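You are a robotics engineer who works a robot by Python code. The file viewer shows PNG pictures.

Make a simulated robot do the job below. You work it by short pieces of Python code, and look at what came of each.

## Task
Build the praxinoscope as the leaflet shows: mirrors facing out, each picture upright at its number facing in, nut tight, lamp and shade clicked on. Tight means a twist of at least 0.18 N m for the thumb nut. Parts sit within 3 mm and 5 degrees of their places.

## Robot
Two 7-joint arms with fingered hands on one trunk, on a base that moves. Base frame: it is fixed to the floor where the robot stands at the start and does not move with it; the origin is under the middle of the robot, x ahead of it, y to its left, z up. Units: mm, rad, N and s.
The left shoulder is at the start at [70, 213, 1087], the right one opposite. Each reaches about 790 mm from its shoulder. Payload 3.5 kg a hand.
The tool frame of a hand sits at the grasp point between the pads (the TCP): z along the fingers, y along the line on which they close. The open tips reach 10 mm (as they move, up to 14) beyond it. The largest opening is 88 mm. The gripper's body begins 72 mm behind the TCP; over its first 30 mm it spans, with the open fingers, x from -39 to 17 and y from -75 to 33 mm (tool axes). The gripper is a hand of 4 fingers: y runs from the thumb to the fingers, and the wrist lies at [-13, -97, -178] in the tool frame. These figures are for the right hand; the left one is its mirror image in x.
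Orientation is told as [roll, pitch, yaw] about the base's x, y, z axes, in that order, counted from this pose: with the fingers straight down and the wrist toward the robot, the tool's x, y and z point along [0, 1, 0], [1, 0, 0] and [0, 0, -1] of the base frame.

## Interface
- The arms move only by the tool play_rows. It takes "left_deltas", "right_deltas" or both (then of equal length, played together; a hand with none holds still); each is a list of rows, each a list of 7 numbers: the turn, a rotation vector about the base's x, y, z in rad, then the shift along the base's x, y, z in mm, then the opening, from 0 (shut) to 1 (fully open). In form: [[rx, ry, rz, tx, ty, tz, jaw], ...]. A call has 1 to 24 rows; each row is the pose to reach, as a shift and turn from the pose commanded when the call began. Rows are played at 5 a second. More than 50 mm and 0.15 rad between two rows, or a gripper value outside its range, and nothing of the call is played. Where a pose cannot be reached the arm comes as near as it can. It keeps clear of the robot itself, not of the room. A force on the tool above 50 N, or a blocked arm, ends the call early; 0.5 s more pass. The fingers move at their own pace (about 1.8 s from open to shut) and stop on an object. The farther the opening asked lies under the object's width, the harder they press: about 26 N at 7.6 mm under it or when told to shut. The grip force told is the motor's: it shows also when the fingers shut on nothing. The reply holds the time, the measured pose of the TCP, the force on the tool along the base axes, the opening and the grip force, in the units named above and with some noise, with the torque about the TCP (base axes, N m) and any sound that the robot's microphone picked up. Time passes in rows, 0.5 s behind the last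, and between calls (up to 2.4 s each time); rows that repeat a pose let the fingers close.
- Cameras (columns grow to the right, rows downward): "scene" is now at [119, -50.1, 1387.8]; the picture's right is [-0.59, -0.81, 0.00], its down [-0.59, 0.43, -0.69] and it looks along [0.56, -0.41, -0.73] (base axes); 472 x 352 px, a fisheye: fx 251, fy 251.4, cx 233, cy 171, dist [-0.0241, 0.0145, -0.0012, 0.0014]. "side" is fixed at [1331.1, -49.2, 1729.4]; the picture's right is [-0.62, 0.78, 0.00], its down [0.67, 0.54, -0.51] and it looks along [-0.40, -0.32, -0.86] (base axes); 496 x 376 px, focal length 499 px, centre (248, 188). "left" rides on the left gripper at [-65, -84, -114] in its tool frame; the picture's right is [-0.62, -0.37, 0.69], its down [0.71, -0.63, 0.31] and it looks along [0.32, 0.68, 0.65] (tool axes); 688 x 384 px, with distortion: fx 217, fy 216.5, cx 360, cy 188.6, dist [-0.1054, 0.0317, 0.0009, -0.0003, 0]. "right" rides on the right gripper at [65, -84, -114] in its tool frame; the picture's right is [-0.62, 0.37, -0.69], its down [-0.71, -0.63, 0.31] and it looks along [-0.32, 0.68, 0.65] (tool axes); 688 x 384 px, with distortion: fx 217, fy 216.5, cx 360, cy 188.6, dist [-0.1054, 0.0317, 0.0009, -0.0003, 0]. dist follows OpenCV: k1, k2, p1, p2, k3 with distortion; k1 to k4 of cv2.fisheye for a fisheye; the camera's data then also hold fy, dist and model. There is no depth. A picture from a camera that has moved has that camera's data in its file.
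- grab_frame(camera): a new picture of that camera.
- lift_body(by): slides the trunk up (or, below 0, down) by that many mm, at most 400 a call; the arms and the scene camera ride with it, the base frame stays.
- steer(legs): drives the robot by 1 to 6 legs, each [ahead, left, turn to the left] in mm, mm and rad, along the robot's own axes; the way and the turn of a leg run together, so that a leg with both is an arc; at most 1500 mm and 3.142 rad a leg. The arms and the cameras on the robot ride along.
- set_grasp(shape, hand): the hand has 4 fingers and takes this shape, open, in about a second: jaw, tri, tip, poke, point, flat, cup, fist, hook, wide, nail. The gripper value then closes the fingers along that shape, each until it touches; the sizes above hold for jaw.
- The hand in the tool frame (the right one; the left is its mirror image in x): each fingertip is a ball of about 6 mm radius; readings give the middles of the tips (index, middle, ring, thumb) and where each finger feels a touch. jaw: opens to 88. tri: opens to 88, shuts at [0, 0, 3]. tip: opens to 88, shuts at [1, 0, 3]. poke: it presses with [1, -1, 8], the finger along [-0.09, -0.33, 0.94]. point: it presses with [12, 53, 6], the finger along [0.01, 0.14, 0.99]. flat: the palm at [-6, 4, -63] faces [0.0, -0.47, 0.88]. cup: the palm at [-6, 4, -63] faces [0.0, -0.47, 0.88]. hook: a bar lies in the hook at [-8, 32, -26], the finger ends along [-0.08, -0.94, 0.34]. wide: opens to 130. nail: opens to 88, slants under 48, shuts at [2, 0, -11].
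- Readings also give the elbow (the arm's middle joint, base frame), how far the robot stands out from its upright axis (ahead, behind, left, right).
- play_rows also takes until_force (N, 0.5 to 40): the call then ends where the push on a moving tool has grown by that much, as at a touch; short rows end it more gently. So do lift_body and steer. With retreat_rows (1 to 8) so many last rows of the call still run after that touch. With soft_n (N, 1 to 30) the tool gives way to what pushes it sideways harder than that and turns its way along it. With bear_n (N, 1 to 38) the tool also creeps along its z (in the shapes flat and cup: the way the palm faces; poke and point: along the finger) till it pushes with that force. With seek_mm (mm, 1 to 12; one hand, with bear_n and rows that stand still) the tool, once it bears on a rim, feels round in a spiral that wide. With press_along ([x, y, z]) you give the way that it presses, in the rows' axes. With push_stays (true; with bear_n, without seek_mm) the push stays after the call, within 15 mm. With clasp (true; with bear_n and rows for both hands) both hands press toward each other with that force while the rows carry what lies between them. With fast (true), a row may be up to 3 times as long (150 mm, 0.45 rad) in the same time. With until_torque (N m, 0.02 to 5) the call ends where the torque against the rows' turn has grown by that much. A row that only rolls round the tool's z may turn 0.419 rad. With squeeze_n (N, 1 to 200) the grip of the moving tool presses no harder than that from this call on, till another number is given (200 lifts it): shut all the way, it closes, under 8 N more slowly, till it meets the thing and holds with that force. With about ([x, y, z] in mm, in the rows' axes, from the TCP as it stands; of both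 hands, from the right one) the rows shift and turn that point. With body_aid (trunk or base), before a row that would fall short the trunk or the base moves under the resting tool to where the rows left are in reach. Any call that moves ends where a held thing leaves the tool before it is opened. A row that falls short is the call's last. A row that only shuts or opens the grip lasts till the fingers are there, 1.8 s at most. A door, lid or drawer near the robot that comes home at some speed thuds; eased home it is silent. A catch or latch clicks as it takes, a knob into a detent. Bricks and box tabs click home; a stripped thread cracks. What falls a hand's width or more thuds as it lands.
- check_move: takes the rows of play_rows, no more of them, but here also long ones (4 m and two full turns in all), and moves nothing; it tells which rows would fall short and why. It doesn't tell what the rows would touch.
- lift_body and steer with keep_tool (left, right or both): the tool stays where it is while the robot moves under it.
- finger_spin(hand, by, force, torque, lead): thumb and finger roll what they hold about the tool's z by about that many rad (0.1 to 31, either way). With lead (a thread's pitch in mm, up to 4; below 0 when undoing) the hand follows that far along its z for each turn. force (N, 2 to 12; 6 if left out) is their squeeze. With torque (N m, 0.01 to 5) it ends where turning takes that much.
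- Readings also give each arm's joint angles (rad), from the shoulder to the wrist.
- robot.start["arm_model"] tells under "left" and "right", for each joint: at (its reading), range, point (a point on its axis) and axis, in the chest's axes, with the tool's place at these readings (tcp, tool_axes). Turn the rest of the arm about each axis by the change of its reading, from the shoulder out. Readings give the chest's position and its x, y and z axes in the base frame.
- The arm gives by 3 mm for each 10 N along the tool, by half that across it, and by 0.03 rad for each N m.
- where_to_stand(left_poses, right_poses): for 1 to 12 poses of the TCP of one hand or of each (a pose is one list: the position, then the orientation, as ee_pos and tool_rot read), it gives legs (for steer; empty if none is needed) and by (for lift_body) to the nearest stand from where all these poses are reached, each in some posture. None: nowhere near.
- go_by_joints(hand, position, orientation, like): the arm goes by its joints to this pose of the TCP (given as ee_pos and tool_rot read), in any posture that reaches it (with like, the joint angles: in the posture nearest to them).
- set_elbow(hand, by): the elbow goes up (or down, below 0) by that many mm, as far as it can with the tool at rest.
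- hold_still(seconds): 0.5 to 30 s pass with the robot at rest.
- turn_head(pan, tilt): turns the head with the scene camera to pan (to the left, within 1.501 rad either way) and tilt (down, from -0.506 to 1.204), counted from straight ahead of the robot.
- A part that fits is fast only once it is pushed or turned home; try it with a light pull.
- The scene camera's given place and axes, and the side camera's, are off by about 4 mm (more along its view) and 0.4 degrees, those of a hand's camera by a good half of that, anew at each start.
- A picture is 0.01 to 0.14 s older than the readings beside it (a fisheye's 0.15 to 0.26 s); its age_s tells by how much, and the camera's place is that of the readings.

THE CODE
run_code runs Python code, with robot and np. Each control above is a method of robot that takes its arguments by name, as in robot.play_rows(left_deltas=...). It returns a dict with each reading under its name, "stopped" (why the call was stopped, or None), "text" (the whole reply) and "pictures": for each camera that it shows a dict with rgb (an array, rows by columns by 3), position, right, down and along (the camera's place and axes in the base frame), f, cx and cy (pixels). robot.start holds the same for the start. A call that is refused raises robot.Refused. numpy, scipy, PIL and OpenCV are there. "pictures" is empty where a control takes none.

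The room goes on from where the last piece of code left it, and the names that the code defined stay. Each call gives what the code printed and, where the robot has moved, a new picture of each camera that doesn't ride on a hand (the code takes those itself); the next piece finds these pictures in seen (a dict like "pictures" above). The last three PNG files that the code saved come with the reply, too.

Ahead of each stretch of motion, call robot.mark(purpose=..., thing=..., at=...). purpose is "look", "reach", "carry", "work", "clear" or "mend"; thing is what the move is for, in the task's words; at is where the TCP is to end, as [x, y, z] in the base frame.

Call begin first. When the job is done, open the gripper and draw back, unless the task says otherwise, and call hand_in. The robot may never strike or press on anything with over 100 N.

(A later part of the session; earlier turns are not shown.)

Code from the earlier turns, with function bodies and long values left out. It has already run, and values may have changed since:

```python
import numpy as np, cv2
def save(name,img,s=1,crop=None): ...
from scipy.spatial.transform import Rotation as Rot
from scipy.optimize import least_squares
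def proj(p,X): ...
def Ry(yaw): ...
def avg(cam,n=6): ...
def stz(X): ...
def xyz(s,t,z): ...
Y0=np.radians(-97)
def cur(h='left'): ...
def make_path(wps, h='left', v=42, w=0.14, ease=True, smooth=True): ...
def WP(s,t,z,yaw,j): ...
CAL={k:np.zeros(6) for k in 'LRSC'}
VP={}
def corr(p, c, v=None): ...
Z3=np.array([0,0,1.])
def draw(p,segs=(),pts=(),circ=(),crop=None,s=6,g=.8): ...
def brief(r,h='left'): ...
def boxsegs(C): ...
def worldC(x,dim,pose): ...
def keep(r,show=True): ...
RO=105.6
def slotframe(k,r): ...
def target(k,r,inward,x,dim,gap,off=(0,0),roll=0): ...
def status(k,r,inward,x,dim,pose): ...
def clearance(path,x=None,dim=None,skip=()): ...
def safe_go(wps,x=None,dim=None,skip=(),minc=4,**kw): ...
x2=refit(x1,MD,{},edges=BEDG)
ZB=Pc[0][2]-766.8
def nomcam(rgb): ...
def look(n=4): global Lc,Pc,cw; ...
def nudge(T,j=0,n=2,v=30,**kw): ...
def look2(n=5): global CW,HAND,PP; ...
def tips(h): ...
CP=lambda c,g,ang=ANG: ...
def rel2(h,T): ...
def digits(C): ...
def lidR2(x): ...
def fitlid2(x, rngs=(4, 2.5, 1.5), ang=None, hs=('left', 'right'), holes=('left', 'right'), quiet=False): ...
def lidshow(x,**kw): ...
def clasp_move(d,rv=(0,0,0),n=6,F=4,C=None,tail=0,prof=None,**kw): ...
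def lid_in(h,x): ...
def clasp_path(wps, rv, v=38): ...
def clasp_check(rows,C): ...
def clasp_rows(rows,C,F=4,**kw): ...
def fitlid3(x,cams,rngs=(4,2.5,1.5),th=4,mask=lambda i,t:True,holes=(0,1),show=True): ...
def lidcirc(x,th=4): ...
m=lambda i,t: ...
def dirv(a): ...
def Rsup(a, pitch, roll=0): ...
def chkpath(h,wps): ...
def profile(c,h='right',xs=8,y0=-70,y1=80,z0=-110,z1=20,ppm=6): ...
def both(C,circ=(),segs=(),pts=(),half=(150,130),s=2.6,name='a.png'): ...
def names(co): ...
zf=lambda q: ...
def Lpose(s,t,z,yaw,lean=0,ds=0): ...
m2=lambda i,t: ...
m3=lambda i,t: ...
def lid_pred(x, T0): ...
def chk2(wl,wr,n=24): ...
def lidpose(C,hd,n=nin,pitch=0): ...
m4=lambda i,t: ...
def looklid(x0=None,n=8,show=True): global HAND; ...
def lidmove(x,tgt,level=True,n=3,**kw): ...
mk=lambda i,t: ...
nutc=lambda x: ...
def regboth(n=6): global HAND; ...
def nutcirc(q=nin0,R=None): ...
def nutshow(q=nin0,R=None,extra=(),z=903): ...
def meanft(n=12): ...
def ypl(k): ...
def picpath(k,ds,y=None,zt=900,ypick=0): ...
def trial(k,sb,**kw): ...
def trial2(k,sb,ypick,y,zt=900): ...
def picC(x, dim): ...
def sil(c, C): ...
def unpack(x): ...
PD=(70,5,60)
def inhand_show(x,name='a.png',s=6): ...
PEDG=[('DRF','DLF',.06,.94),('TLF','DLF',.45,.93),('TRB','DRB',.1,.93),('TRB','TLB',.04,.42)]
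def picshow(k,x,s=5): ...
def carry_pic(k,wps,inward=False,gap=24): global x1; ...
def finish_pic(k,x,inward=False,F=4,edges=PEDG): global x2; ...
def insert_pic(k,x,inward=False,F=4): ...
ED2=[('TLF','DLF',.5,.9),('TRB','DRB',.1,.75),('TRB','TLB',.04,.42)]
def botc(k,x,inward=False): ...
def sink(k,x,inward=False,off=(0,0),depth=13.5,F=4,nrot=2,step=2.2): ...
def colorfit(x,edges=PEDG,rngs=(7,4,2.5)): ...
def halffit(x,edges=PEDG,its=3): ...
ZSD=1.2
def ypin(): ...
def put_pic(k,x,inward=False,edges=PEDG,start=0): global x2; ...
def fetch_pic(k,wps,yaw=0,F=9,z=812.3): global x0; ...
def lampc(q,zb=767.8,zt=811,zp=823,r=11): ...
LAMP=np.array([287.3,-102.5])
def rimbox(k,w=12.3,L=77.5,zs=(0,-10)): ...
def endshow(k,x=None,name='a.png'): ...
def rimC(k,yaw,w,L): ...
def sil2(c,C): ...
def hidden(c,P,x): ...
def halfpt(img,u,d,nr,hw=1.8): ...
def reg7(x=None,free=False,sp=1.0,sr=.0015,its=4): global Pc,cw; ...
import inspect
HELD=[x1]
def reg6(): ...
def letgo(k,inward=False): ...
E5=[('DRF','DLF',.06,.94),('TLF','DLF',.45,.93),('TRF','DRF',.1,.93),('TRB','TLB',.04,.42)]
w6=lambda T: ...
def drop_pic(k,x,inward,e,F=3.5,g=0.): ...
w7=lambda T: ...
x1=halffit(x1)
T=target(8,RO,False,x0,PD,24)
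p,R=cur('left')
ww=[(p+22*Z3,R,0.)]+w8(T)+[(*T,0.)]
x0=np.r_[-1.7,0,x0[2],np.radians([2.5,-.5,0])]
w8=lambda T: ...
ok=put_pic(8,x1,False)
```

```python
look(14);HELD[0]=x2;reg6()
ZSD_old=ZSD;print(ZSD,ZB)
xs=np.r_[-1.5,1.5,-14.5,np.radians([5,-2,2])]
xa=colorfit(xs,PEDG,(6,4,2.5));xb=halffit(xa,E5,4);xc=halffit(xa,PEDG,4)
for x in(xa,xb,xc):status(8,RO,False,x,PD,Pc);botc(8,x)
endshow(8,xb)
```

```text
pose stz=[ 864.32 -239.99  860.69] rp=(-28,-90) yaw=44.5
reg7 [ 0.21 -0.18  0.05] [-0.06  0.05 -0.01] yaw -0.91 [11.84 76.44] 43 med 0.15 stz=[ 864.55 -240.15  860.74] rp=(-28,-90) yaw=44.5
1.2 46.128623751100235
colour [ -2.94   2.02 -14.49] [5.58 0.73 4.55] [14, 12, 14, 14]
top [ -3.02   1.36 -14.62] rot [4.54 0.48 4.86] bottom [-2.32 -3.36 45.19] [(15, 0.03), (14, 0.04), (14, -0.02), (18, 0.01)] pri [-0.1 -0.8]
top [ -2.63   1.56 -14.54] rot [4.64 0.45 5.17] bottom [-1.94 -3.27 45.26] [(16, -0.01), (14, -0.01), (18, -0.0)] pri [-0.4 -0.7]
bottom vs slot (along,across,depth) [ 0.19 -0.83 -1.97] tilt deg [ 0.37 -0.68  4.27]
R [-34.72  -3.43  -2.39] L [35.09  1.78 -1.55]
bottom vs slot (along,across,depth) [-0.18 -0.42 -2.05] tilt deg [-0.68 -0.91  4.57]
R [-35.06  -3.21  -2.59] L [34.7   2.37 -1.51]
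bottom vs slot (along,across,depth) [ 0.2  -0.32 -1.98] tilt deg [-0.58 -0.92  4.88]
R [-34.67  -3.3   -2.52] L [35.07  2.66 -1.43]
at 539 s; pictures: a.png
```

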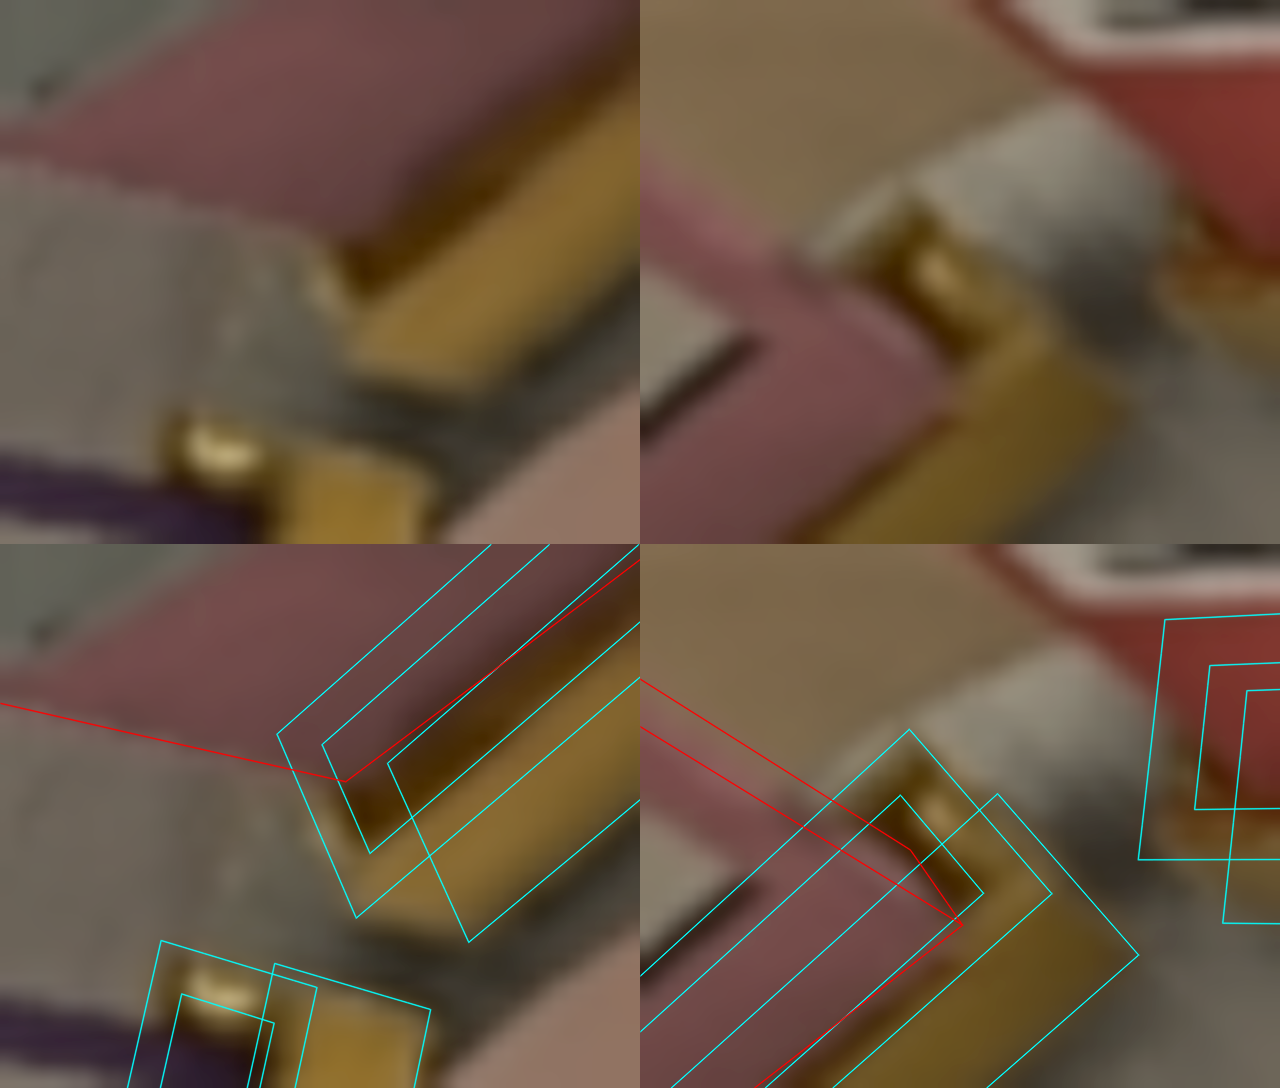

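```python
x1=(xb+xc+xa)/3;HELD[0]=x1
robot.mark(purpose='mend',thing='picture 8',at=list(map(float,target(8,RO,False,x1,PD,-10)[0])))
T=target(8,RO,False,x1,PD,3.2);dp=T[0]-Pc[0];dp[:2]*=.7
nudge((Pc[0]+dp,T[1]),v=9);look(12);reg6()
status(8,RO,False,x1,PD,Pc)
xa=colorfit(x1,PEDG,(4,2.5));xb=halffit(xa,E5,4);xc=halffit(xa,PEDG,4)
for x in(xa,xb,xc):status(8,RO,False,x,PD,Pc);botc(8,x)
endshow(8,xb)
```

```text
t=539.6 stz=[ 862.74 -242.16  861.3 ] rp=(-14,-81) yaw=49.0 F=[0.1, 1.2, 0.4] T=[0.01, 0.02, 0.01] w=1.8 g=9.1 zc=1147.1
   > left_touch: [[-6.6, 2.2, 3.5], [8.7, 3.4, 3.2], -, [-0.1, -3.0, 1.3]]
pose stz=[ 863.6  -242.39  861.  ] rp=(-14,-81) yaw=48.9
reg7 [0.32 0.72 0.37] [ 0.1  -0.07 -0.16] yaw -0.99 [11.79 76.41] 39 med 0.1 stz=[ 863.84 -241.64  861.38] rp=(-14,-81) yaw=48.9
bottom vs slot (along,across,depth) [-0.68 -0.11 -2.59] tilt deg [ 0.22 -0.06 -0.01]
colour [ -2.91   2.02 -14.48] [ 5.41 -0.09  4.07] [14, 12, 14, 14]
top [ -2.67   1.63 -14.36] rot [ 4.9  -0.67  4.31] bottom [-3.17 -3.52 45.42] [(18, -0.01), (14, -0.0), (8, 0.02), (18, -0.01)] pri [-0.5 -0.6]
top [ -2.62   1.82 -14.27] rot [ 5.02 -0.42  4.41] bottom [-2.86 -3.44 45.5 ] [(18, -0.02), (14, -0.07), (7, 0.31), (18, 0.02)] pri [-0.7 -0.5]
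bottom vs slot (along,across,depth) [-1.42 -0.22 -2.56] tilt deg [ 0.69 -0.76 -0.78]
R [-36.42   0.26  -3.02] L [33.57 -0.7  -2.1 ]
bottom vs slot (along,across,depth) [-1.78 -0.05 -2.41] tilt deg [ 0.15 -1.3  -0.51]
R [-36.77   0.26  -3.21] L [33.21 -0.37 -1.61]
bottom vs slot (along,across,depth) [-1.46  0.   -2.33] tilt deg [ 0.28 -1.06 -0.42]
R [-36.46   0.26  -2.97] L [33.53 -0.26 -1.68]
at 540 s; pictures: scene, side, a.png
```

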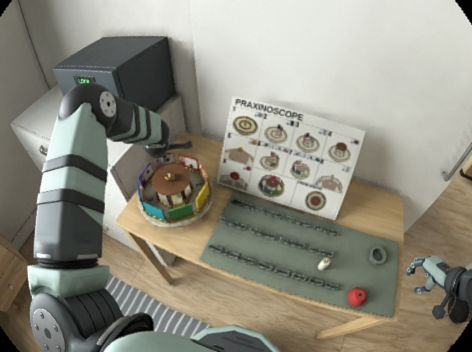

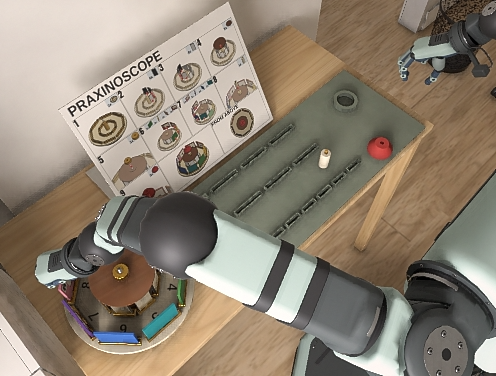

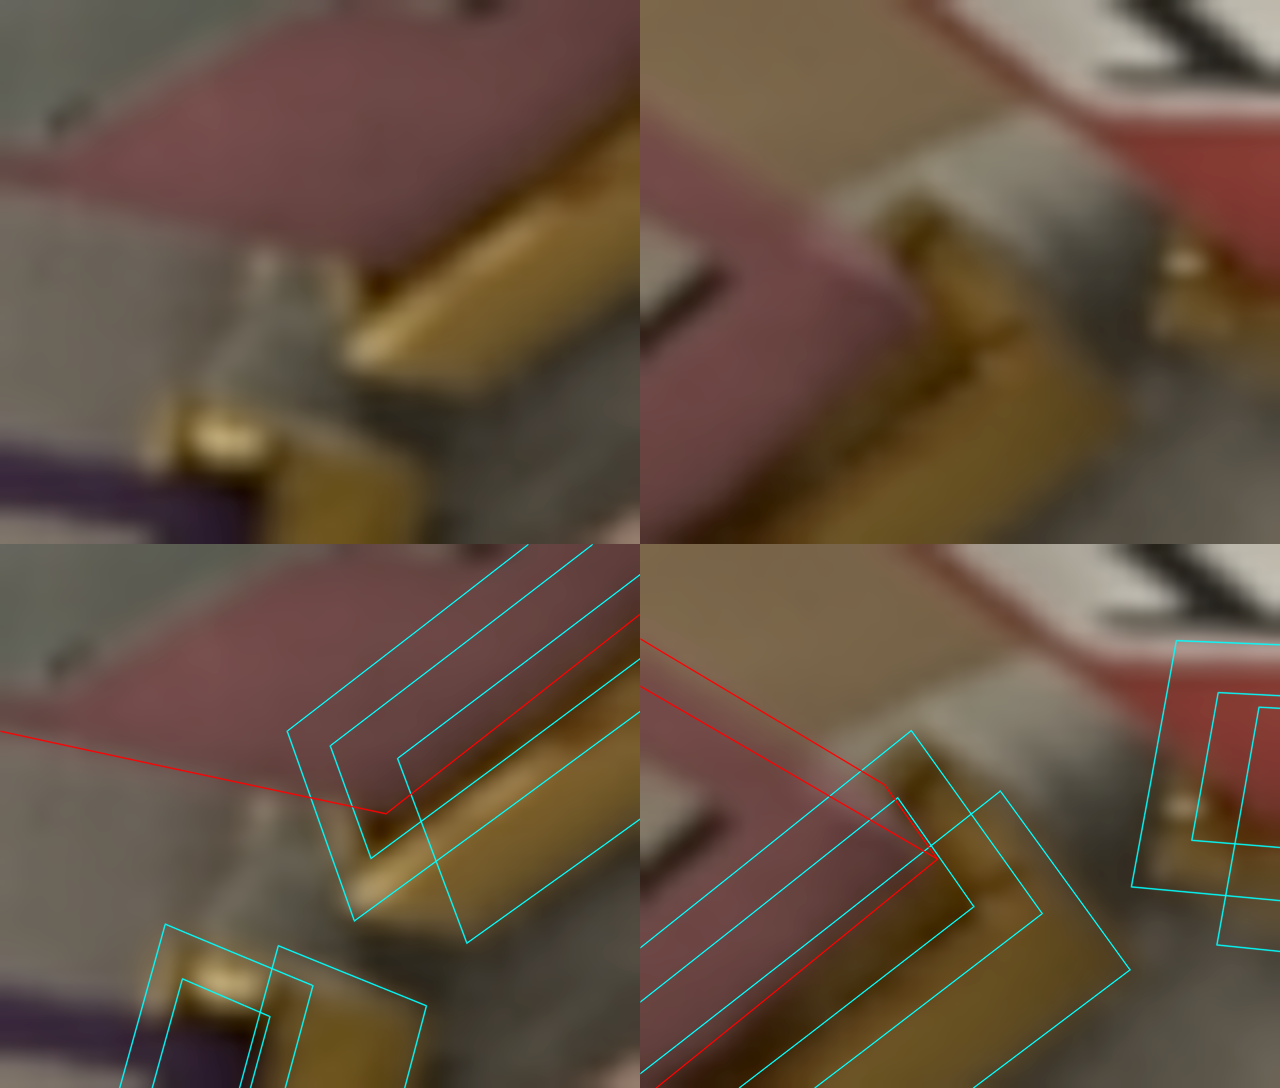

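```python
x1=(xa+xb+xc)/3;HELD[0]=x1
T=target(8,RO,False,x1,PD,1.8);dp=T[0]-Pc[0];dr=Rot.from_matrix(T[1]@Pc[1].T).as_rotvec()
nudge((Pc[0]+dp*.65,Rot.from_rotvec(dr*.65).as_matrix()@Pc[1]),v=9);look(12);reg6()
xa=colorfit(x1,PEDG,(4,2.5));xb=halffit(xa,E5,4);x1=(xa+xb+x1)/3;HELD[0]=x1
e,a=status(8,RO,False,x1,PD,Pc);botc(8,x1)
if abs(e[0])<.8 and abs(e[1])+.6*abs(a[2])<1.0:print(drop_pic(8,x1,False,e))
else:endshow(8,x1)
```

```text
t=540.1 stz=[ 862.2  -241.83  860.9 ] rp=(-6,-85) yaw=48.2 F=[0.4, -0.3, 0.4] T=[0.01, 0.01, -0.01] w=1.8 g=8.7 zc=1147.2
   > left_touch: [[-6.6, 1.9, 2.6], [7.2, 3.2, 2.5], -, [-0.1, -2.6, 2.2]]
pose stz=[ 863.24 -241.59  860.84] rp=(-6,-85) yaw=48.2
reg7 [0.19 0.45 0.27] [ 0.06 -0.03 -0.1 ] yaw -0.96 [11.79 76.41] 37 med 0.14 stz=[ 863.38 -241.12  861.11] rp=(-6,-85) yaw=48.2
colour [ -2.92   2.03 -14.54] [ 5.59 -0.24  4.32] [14, 12, 14, 14]
top [ -2.69   1.49 -14.49] rot [ 4.54 -0.65  4.2 ] bottom [-3.2  -3.28 45.32] [(14, -0.02), (14, -0.03), (9, 0.05), (18, -0.01)] pri [-0.4 -0.7]
bottom vs slot (along,across,depth) [-1.27 -0.7  -2.23] tilt deg [ 0.17 -0.59  0.1 ]
R [-36.27  -0.76  -2.59] L [33.72 -0.63 -1.87]
at 540 s; pictures: scene, side, a.png
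```

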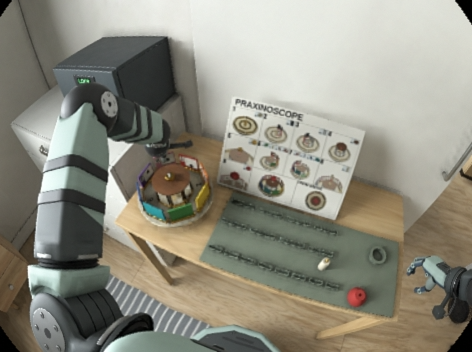

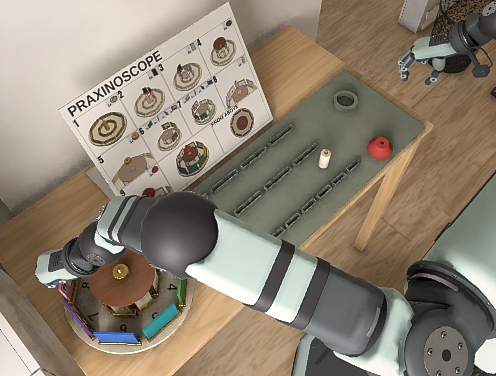

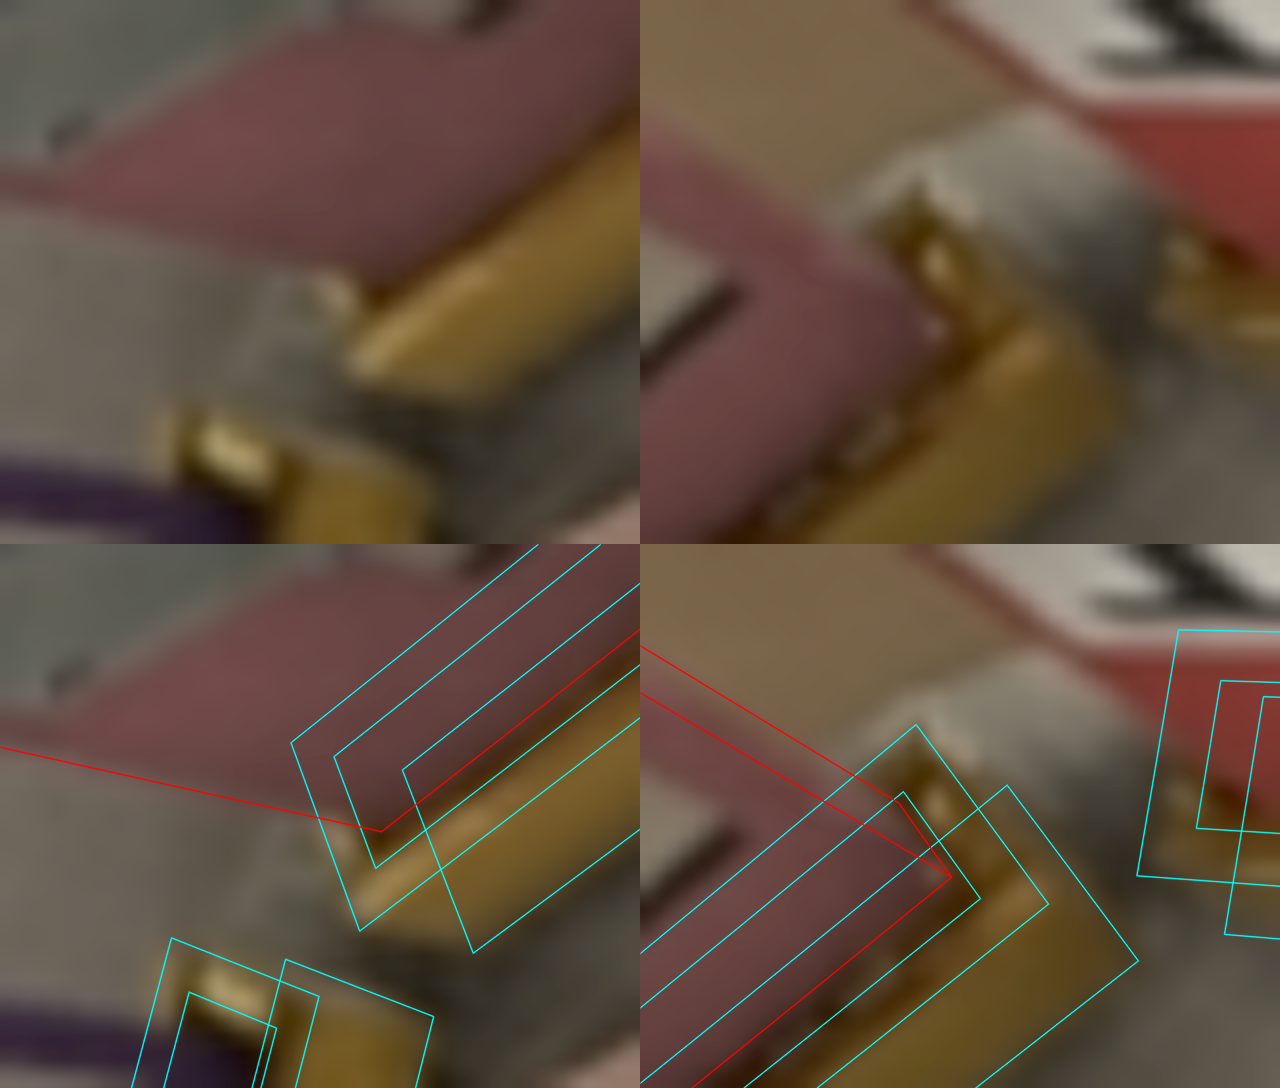

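```python
c_,o_=slotframe(8,RO);d=-.8*(e[0]*np.cross(o_,-Z3)+e[1]*o_)
rows=[[0,0,0,float(d[0]),float(d[1]),-z,0.] for z in(.3,1.2,2.6,4.5,6.7,8.9,11.1,13.3,15.5)]
r=keep(robot.play_rows(left_deltas=rows,until_force=3.5),False);brief(r);look(10);reg6();e,a=status(8,RO,False,x1,PD,Pc)
xa=colorfit(x1,ED2,(4,2.5));status(8,RO,False,xa,PD,Pc);picshow(8,x1)
```

```text
STOPPED: stopped in row 9 (left hand): the force on the tool changed by as much as was asked; the commanded pose now lies on the row's line, as far along as the tool got
t=542.6 stz=[ 865.77 -240.58  849.  ] rp=(-5,-89) yaw=48.4 F=[0.5, 0.5, 2.1] T=[0.0, 0.01, -0.02] w=1.8 g=8.9 zc=1147.1
   > left_touch: [[-6.8, 2.1, 2.5], [7.3, 2.8, 2.8], -, [0.9, -2.7, 2.3]]
   > stopped in row 9 (left hand): the force on the tool changed by as much as was asked; the commanded pose now lies on the row's line, as far along as the tool got
pose stz=[ 865.88 -240.39  848.74] rp=(-5,-90) yaw=48.3
reg7 [ 0.09 -0.2  -0.65] [ 0.01 -0.02  0.  ] yaw -0.7 [11.77 76.42] 40 med 0.08 stz=[ 866.   -240.58  848.09] rp=(-5,-90) yaw=48.3
bottom vs slot (along,across,depth) [ 0.53  0.96 10.79] tilt deg [-0.1  -0.54  0.3 ]
colour [ -6.47   1.72 -13.55] [5.82 1.19 0.05] [12]
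bottom vs slot (along,across,depth) [-1.71  0.37 11.68] tilt deg [ 0.7   0.86 -3.97]
at 543 s; pictures: scene, side, a.png
```

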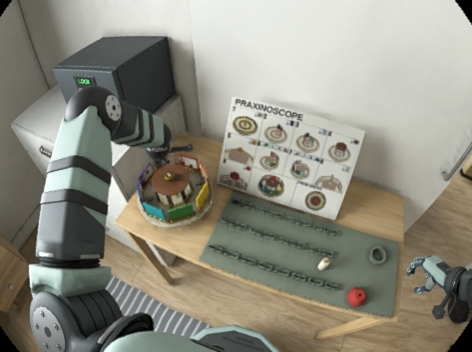

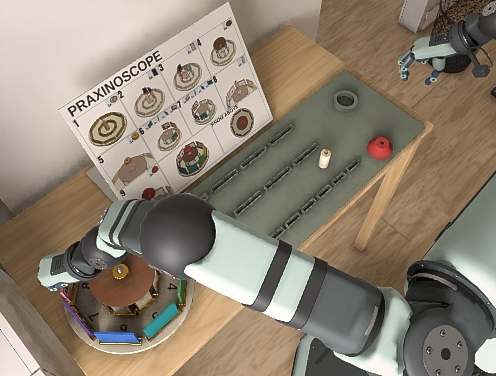

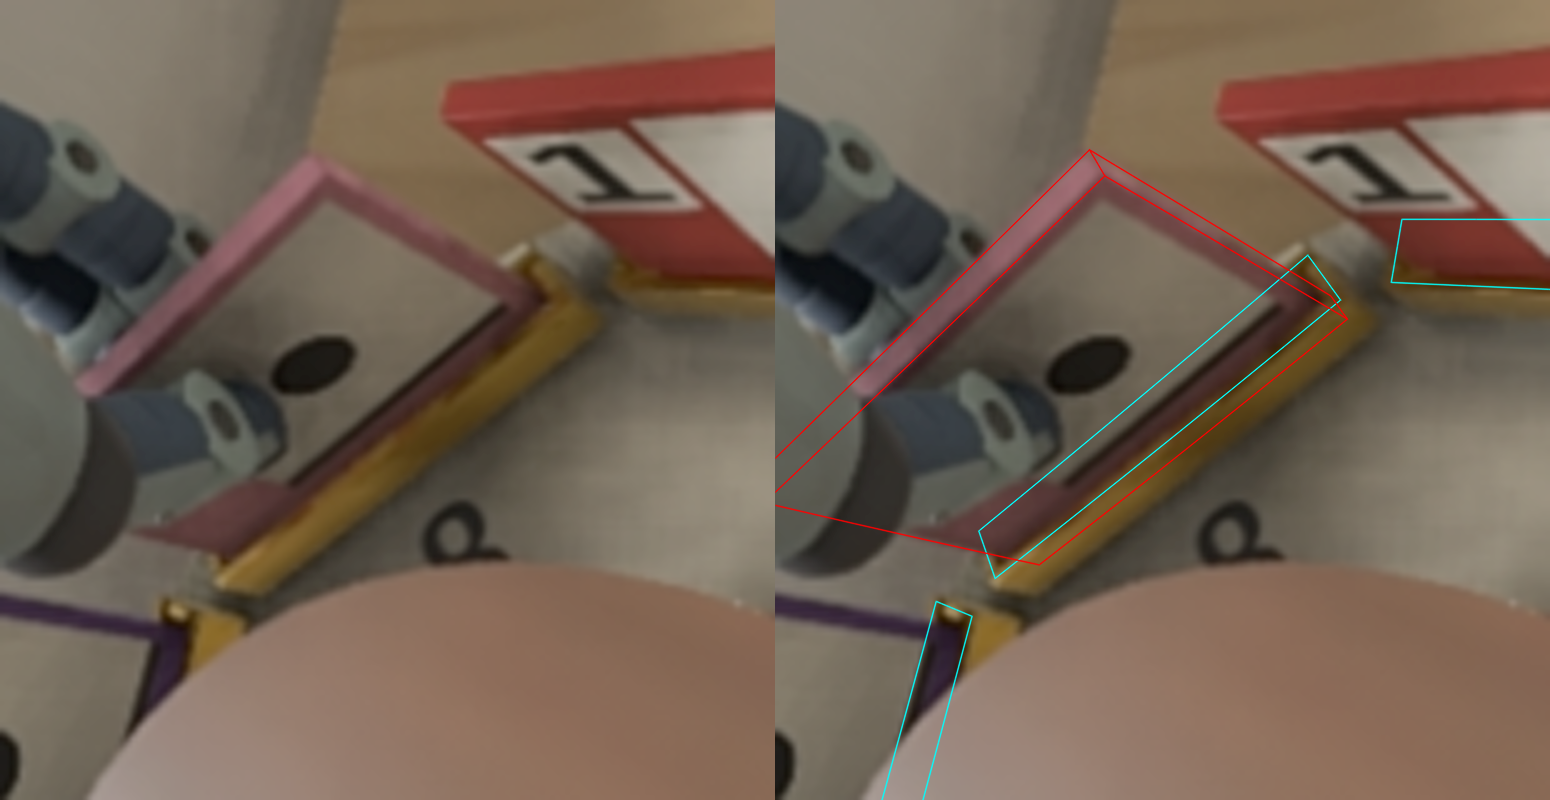

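```python
letgo(8)
```

```text
t=545.0 stz=[ 864.68 -240.72  890.7 ] rp=(-5,-89) yaw=48.4 F=[0.3, -0.4, 0.3] T=[0.02, 0.02, 0.0] w=16.1 g=0.1 zc=1147.2
pose stz=[ 865.25 -240.24  891.14] rp=(-5,-89) yaw=48.3
reg7 [ 0.12  0.57 -0.53] [ 0.16 -0.06 -0.1 ] yaw -0.83 [11.74 76.36] 45 med 0.1 stz=[ 865.29 -239.67  890.61] rp=(-5,-89) yaw=48.3
at 545 s; pictures: scene, side, a.png
```

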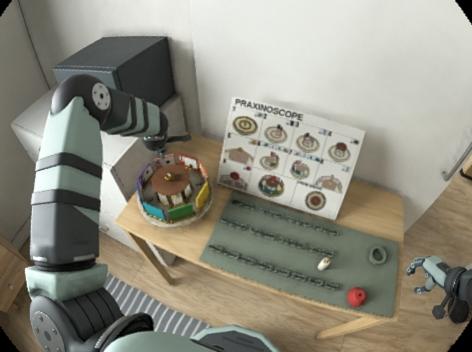

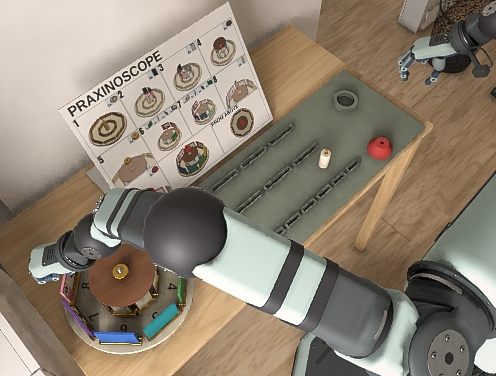

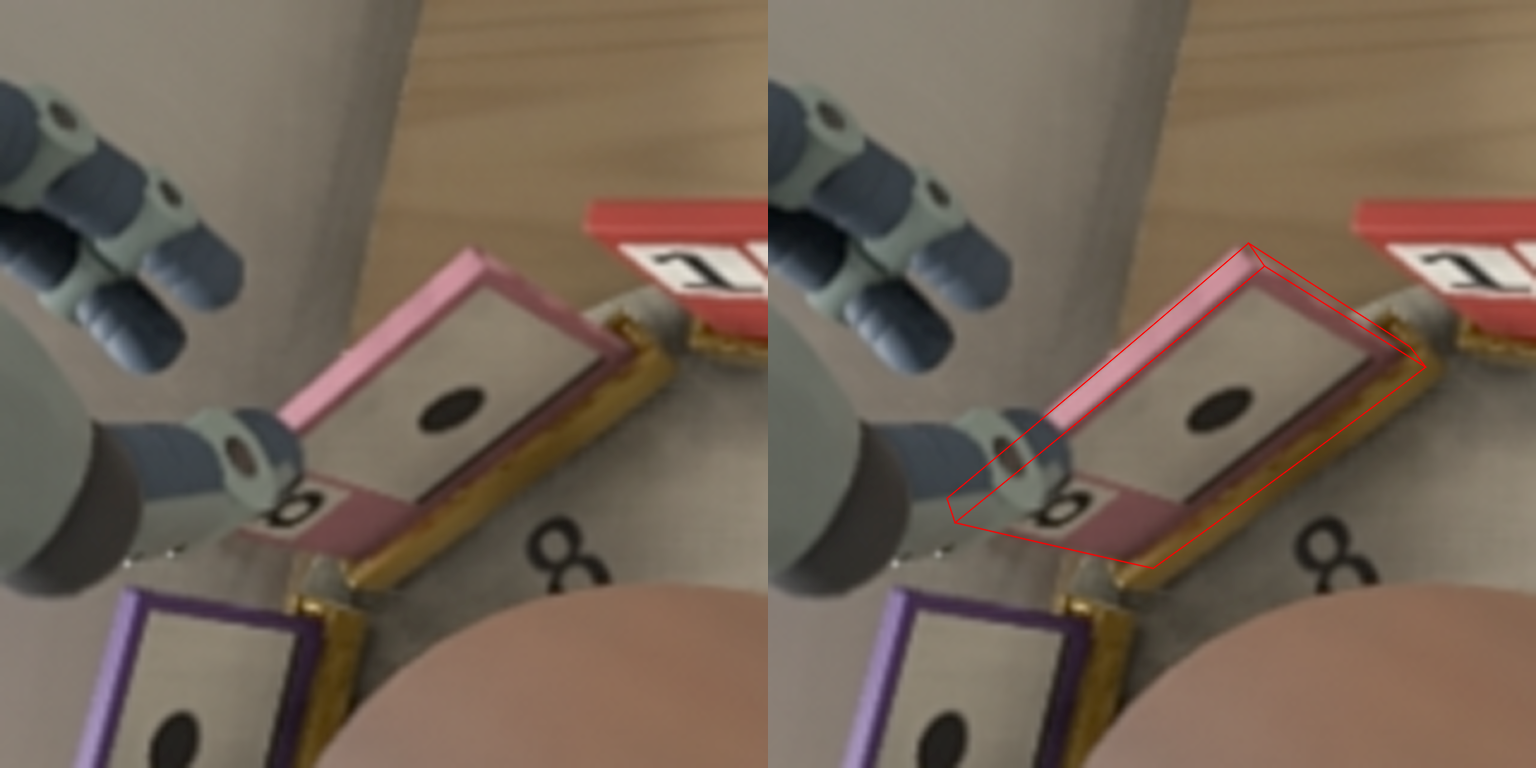

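```python
HAND='right';look(12);cr_=cw;HAND='left'
S=corr(avg('side',10),CAL['S'],VP['S0']);Cs=corr(avg('scene',10),CAL['C'])
def crop_at(c,P,hw,hh,s,**kw):
    u,v=np.round(proj(c,P)).astype(int);return draw(c,crop=(u-hw,v-hh,u+hw,v+hh),s=s,**kw)
print(proj(cr_,xyz(*LAMP,795)),proj(cr_,xyz(162,-37,780)),stz(cr_['position']))
a=np.hstack([crop_at(cr_,xyz(*LAMP,795),25,25,10),crop_at(S,xyz(*LAMP,795),25,25,10),crop_at(Cs,xyz(*LAMP,795),25,25,10)])
b=np.hstack([crop_at(cr_,xyz(162,-37,780),25,25,10),crop_at(S,xyz(162,-37,780),25,25,10),crop_at(Cs,xyz(162,-37,780),25,25,10)])
save('a.png',np.vstack([a,b]));save('b.png',draw(cr_,s=2.2))
```

```text
pose stz=[ 71.16 -54.33 929.26] rp=(1,-1) yaw=24.8
[239.04  82.08] [219.31 182.69] [  92.28   49.26 1044.48]
at 545 s; pictures: a.png, b.png
```

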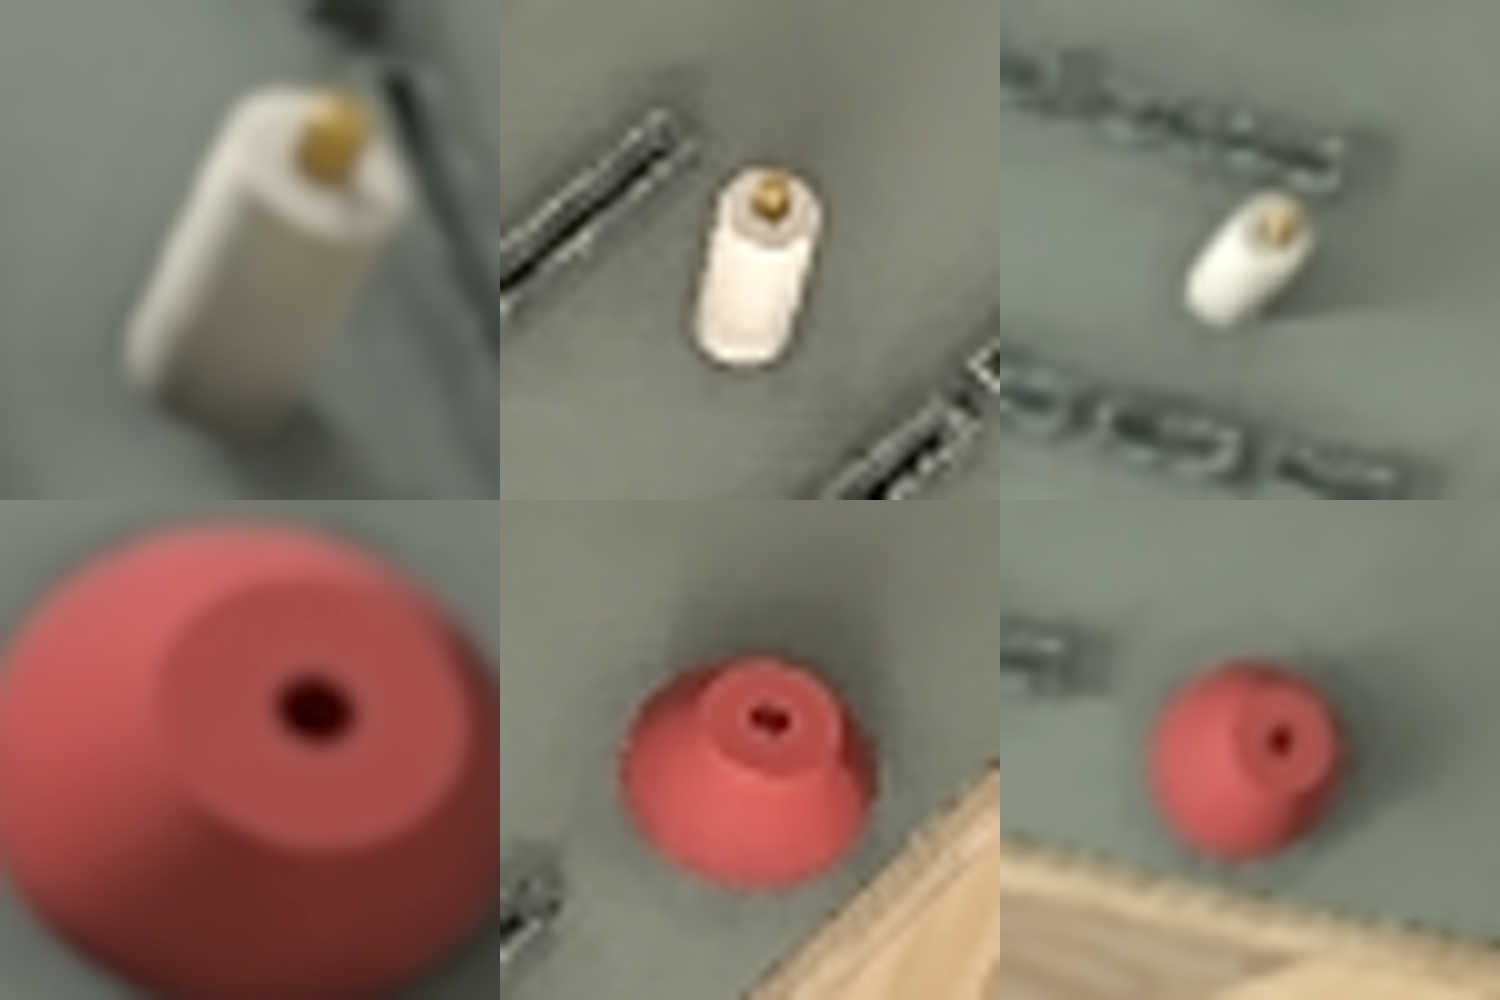

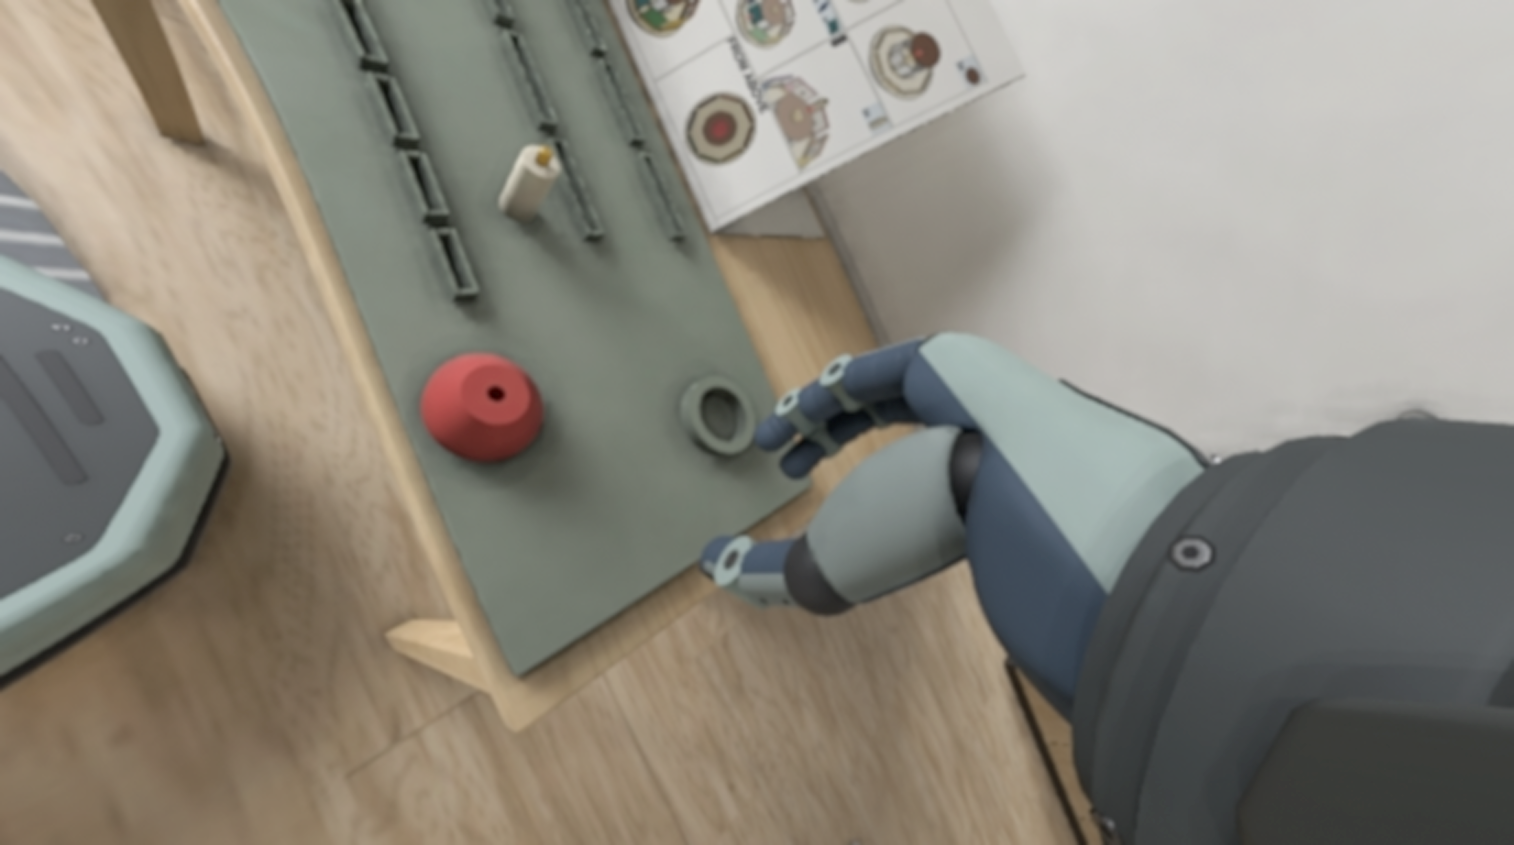

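```python
HAND='left'
wps=[WP(845,-222,912,42,.25),WP(720,-175,925,18,.35),WP(470,-122,892,-25,.45),WP(300,-104,862,-44,.45),WP(*LAMP,842,-45,.45)]
print(chkpath('left',wps+[WP(*LAMP,803,-45,.45)]))
robot.mark(purpose='reach',thing='lamp',at=list(map(float,xyz(*LAMP,803))))
safe_go(wps,skip=('lamp','lpin'))
look2(8);HAND='left';Pc=PP['left'];cw=CW['left'];Lc=cw
both(xyz(*LAMP,800),circ=lampc(LAMP,zt=812.5,zp=821),half=(55,55),s=7)
```

```text
(15, 'every row is in reach\nleft fingertips at the last pose, as now bent (base frame): [[716.0, -305.0, 800.0], [726.0, -317.0, 799.0], [750.0, -315.0, 850.0], [744.0, -293.0, 800.0]]')
clearance [('lid', 14.7), ('screw', 17.3), ('P8', 23.9), ('nut', 25.3)]
t=548.8 stz=[ 287.08 -102.88  842.3 ] rp=(-1,2) yaw=-44.9 F=[0.2, 0.0, -1.0] T=[0.01, 0.03, 0.02] w=37.8 g=0.0 zc=1145.0
pose stz=[ 287.37 -101.29  841.87] rp=(-1,1) yaw=-44.9
pose stz=[ 70.92 -54.34 928.94] rp=(1,-1) yaw=24.8
at 549 s; pictures: scene, side, a.png
```

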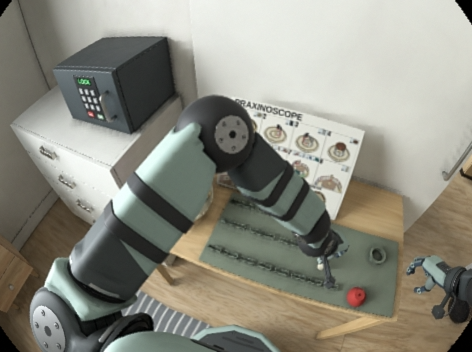

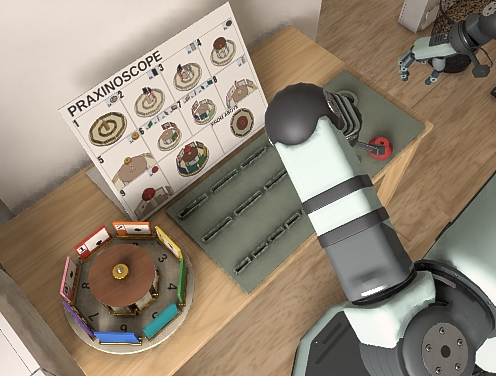

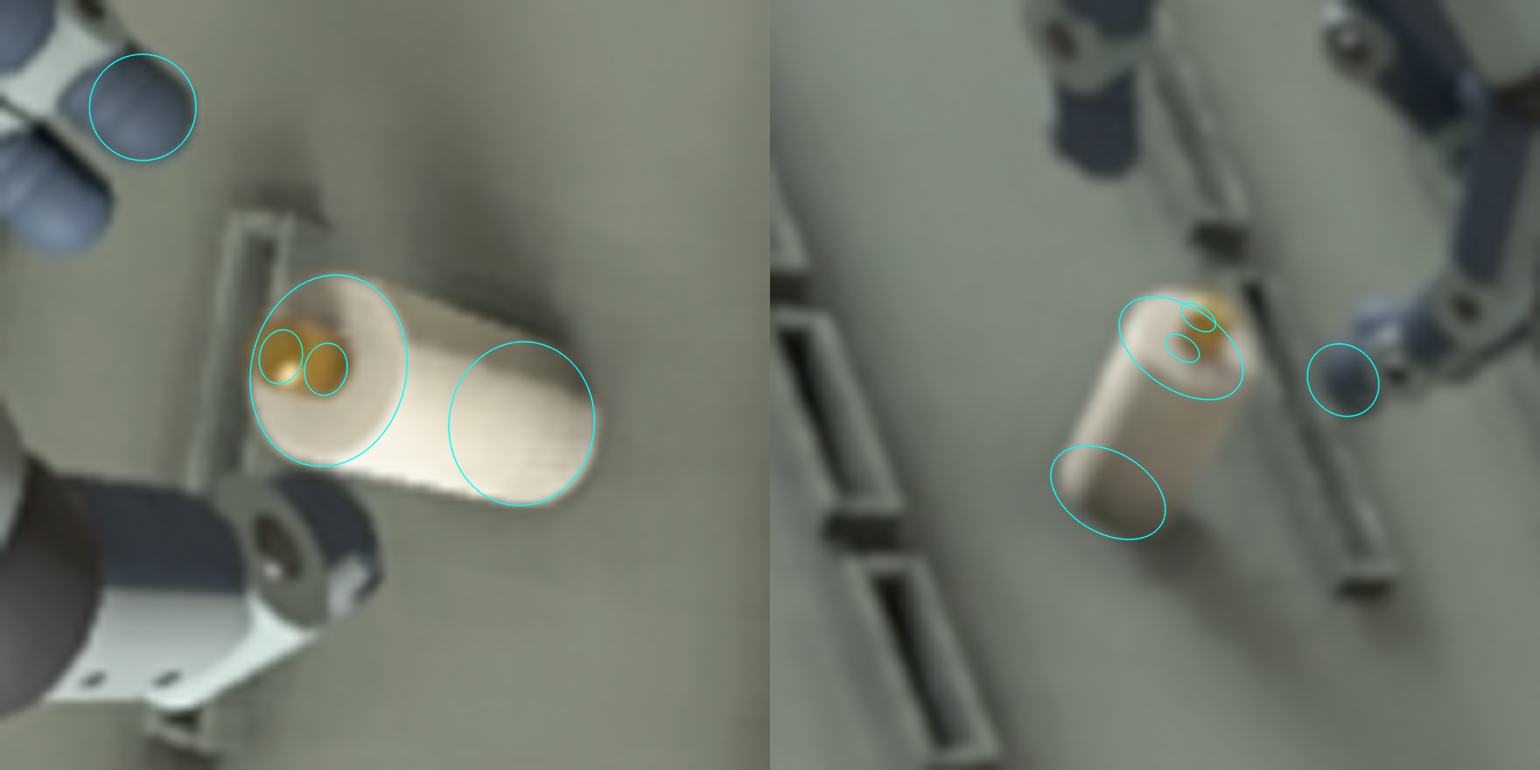

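```python
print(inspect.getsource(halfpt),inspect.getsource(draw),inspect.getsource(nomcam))
def basis(ax):
    a=np.cross(ax,[0,1.,0]);a/=np.linalg.norm(a);return a,np.cross(ax,a)
def cone_sil(c,B,ax,r0,r1,H,n=14,parts=('bot','top','s1','s2')):
    # B bottom centre, ax up axis; returns dict of curves (N,3)
    o=c['position']-B;h=o@ax;d=o-h*ax;D=np.linalg.norm(d);e1=d/D;e2=np.cross(ax,e1)
    cs=np.clip((r0+(r1-r0)*h/H)/D,-1,1);lim=np.arccos(cs);out={}
    ring=lambda z,r,a:B+z*ax+r*(np.cos(a)[:,None]*e1+np.sin(a)[:,None]*e2)
    out['bot']=ring(0,r0,np.linspace(-lim,lim,n)*.92);out['top']=ring(H,r1,np.linspace(lim+.1,2*np.pi-lim-.1,n+4));out['near']=ring(H,r1,np.linspace(-lim,lim,n)*.85)
    f=np.linspace(.06,.94,n)
    for nm,sg in(('s1',1),('s2',-1)):out[nm]=B+(f*H)[:,None]*ax+(r0+(r1-r0)*f)[:,None]*(np.cos(lim)*e1+sg*np.sin(lim)*e2)
    return {k:out[k] for k in parts}
def curvefit(cams,model,x,pri,rngs=(3,2,1.6),mask=None,xs=None,sig=.3,verbose=True):
    global CF
    x=np.array(x,float)
    for rng in rngs:
        E=[]
        for ci,c in enumerate(cams):
            img=c['rgb'].astype(np.float32)
            for k,P in model(x,c).items():
                u=proj(c,P);d=np.gradient(u,axis=0);d/=np.linalg.norm(d,axis=1)[:,None];nr=np.c_[-d[:,1],d[:,0]];I=[];Q=[]
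                for i in range(len(P)):
                    if mask and mask(c,k,P[i],u[i]):continue
                    q=halfpt(img,u[i],d[i],nr[i],rng)
                    if q is not None:I.append(i);Q.append(q)
                if I:E.append((ci,k,np.array(I),np.array(Q),nr[I]))
        def res(x):
            M=[model(x,c) for c in cams];return [((proj(cams[ci],M[ci][k])[I]-Q)*N_).sum(1) for ci,k,I,Q,N_ in E]
        def f(x):
            r=np.concatenate(res(x))/sig;return np.r_[np.sign(r)*np.sqrt(np.log1p(r*r))*.6,pri(x)]
        s=least_squares(f,x,x_scale=xs if xs is not None else 1.);x=s.x
    CF=E
    if verbose:print('fit',x,'sd',np.sqrt(np.diag(np.linalg.pinv(s.jac.T@s.jac))),[(e[1],len(r),round(float(np.median(r)),2),round(float(np.median(np.abs(r))),2)) for e,r in zip(E,res(x))])
    return x
def showfit(cams,curves,C,half=45,s=8,name='a.png',extra=(),raw=True):
    ims=[]
    for ci,c in enumerate(cams):
        u_,v_=np.round(proj(c,C)).astype(int);cr=(u_-half,v_-half,u_+half,v_+half);sg=[(P[i],P[i+1]) for P in curves(c).values() for i in range(len(P)-1)]
        if raw:ims.append(draw(c,crop=cr,s=s))
        ims.append(draw(c,sg,circ=list(extra),crop=cr,s=s))
    save(name,np.hstack(ims))
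def tipmask(h='left',m=2.5):
    tp=tips(h)
    def f(c,k,P,u):
        o=c['position'];d=(P-o);L_=np.linalg.norm(d);d/=L_
        for t_ in(tp[0],tp[1],tp[3]):
            for up,rr in((0,6),(6,7),(12,7.5),(20,8.5)):
                q=t_-PP[h][1][:,2]*up;a=(q-o)@d
                if a<L_+3 and np.linalg.norm(q-o-a*d)<rr+m:return True
        return False
    return f
def lampmodel(x,c):
    B=xyz(x[0],x[1],x[2]);m=cone_sil(c,B,Z3,x[3],x[3],x[4],parts=('bot','top','s1','s2','near'))
    m.update({'p'+k:v for k,v in cone_sil(c,B+Z3*x[4],Z3,x[5],x[5],x[6],n=6,parts=('bot','s1','s2')).items()});return m
xl=curvefit([CW['left']],lampmodel,[*LAMP,767.8,11,45,4,8],lambda x:[(x[2]-767.8)/.7,(x[6]-8)/.5],mask=tipmask())
showfit([CW['left']],lambda c:lampmodel(xl,c),xyz(*LAMP,792),half=38,s=10)
```

```text
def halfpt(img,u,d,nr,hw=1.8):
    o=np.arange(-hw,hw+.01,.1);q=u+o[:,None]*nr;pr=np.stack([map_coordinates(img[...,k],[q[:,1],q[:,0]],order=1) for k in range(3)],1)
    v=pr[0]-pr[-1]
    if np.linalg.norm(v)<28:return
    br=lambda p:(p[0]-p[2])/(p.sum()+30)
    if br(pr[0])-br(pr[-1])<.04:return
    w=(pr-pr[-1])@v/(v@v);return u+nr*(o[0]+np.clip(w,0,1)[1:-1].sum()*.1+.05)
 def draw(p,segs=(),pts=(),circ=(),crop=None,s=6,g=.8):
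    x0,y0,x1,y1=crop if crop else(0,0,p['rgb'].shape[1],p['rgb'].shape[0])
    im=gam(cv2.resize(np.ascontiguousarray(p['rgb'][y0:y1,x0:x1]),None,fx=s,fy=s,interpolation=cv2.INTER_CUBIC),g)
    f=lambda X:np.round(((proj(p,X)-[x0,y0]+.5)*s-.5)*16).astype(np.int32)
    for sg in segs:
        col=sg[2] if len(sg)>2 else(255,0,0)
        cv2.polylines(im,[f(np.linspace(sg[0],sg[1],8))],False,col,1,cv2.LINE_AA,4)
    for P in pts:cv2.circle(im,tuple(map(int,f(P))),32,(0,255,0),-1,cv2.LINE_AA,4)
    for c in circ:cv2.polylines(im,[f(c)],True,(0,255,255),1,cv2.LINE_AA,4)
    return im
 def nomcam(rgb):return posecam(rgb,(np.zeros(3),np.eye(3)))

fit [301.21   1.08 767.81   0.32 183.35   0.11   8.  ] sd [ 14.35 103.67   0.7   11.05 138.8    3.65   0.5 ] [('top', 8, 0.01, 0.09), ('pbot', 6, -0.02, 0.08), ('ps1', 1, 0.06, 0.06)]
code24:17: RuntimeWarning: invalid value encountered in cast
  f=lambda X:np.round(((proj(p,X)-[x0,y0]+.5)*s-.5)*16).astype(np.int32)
at 549 s; pictures: a.png
```

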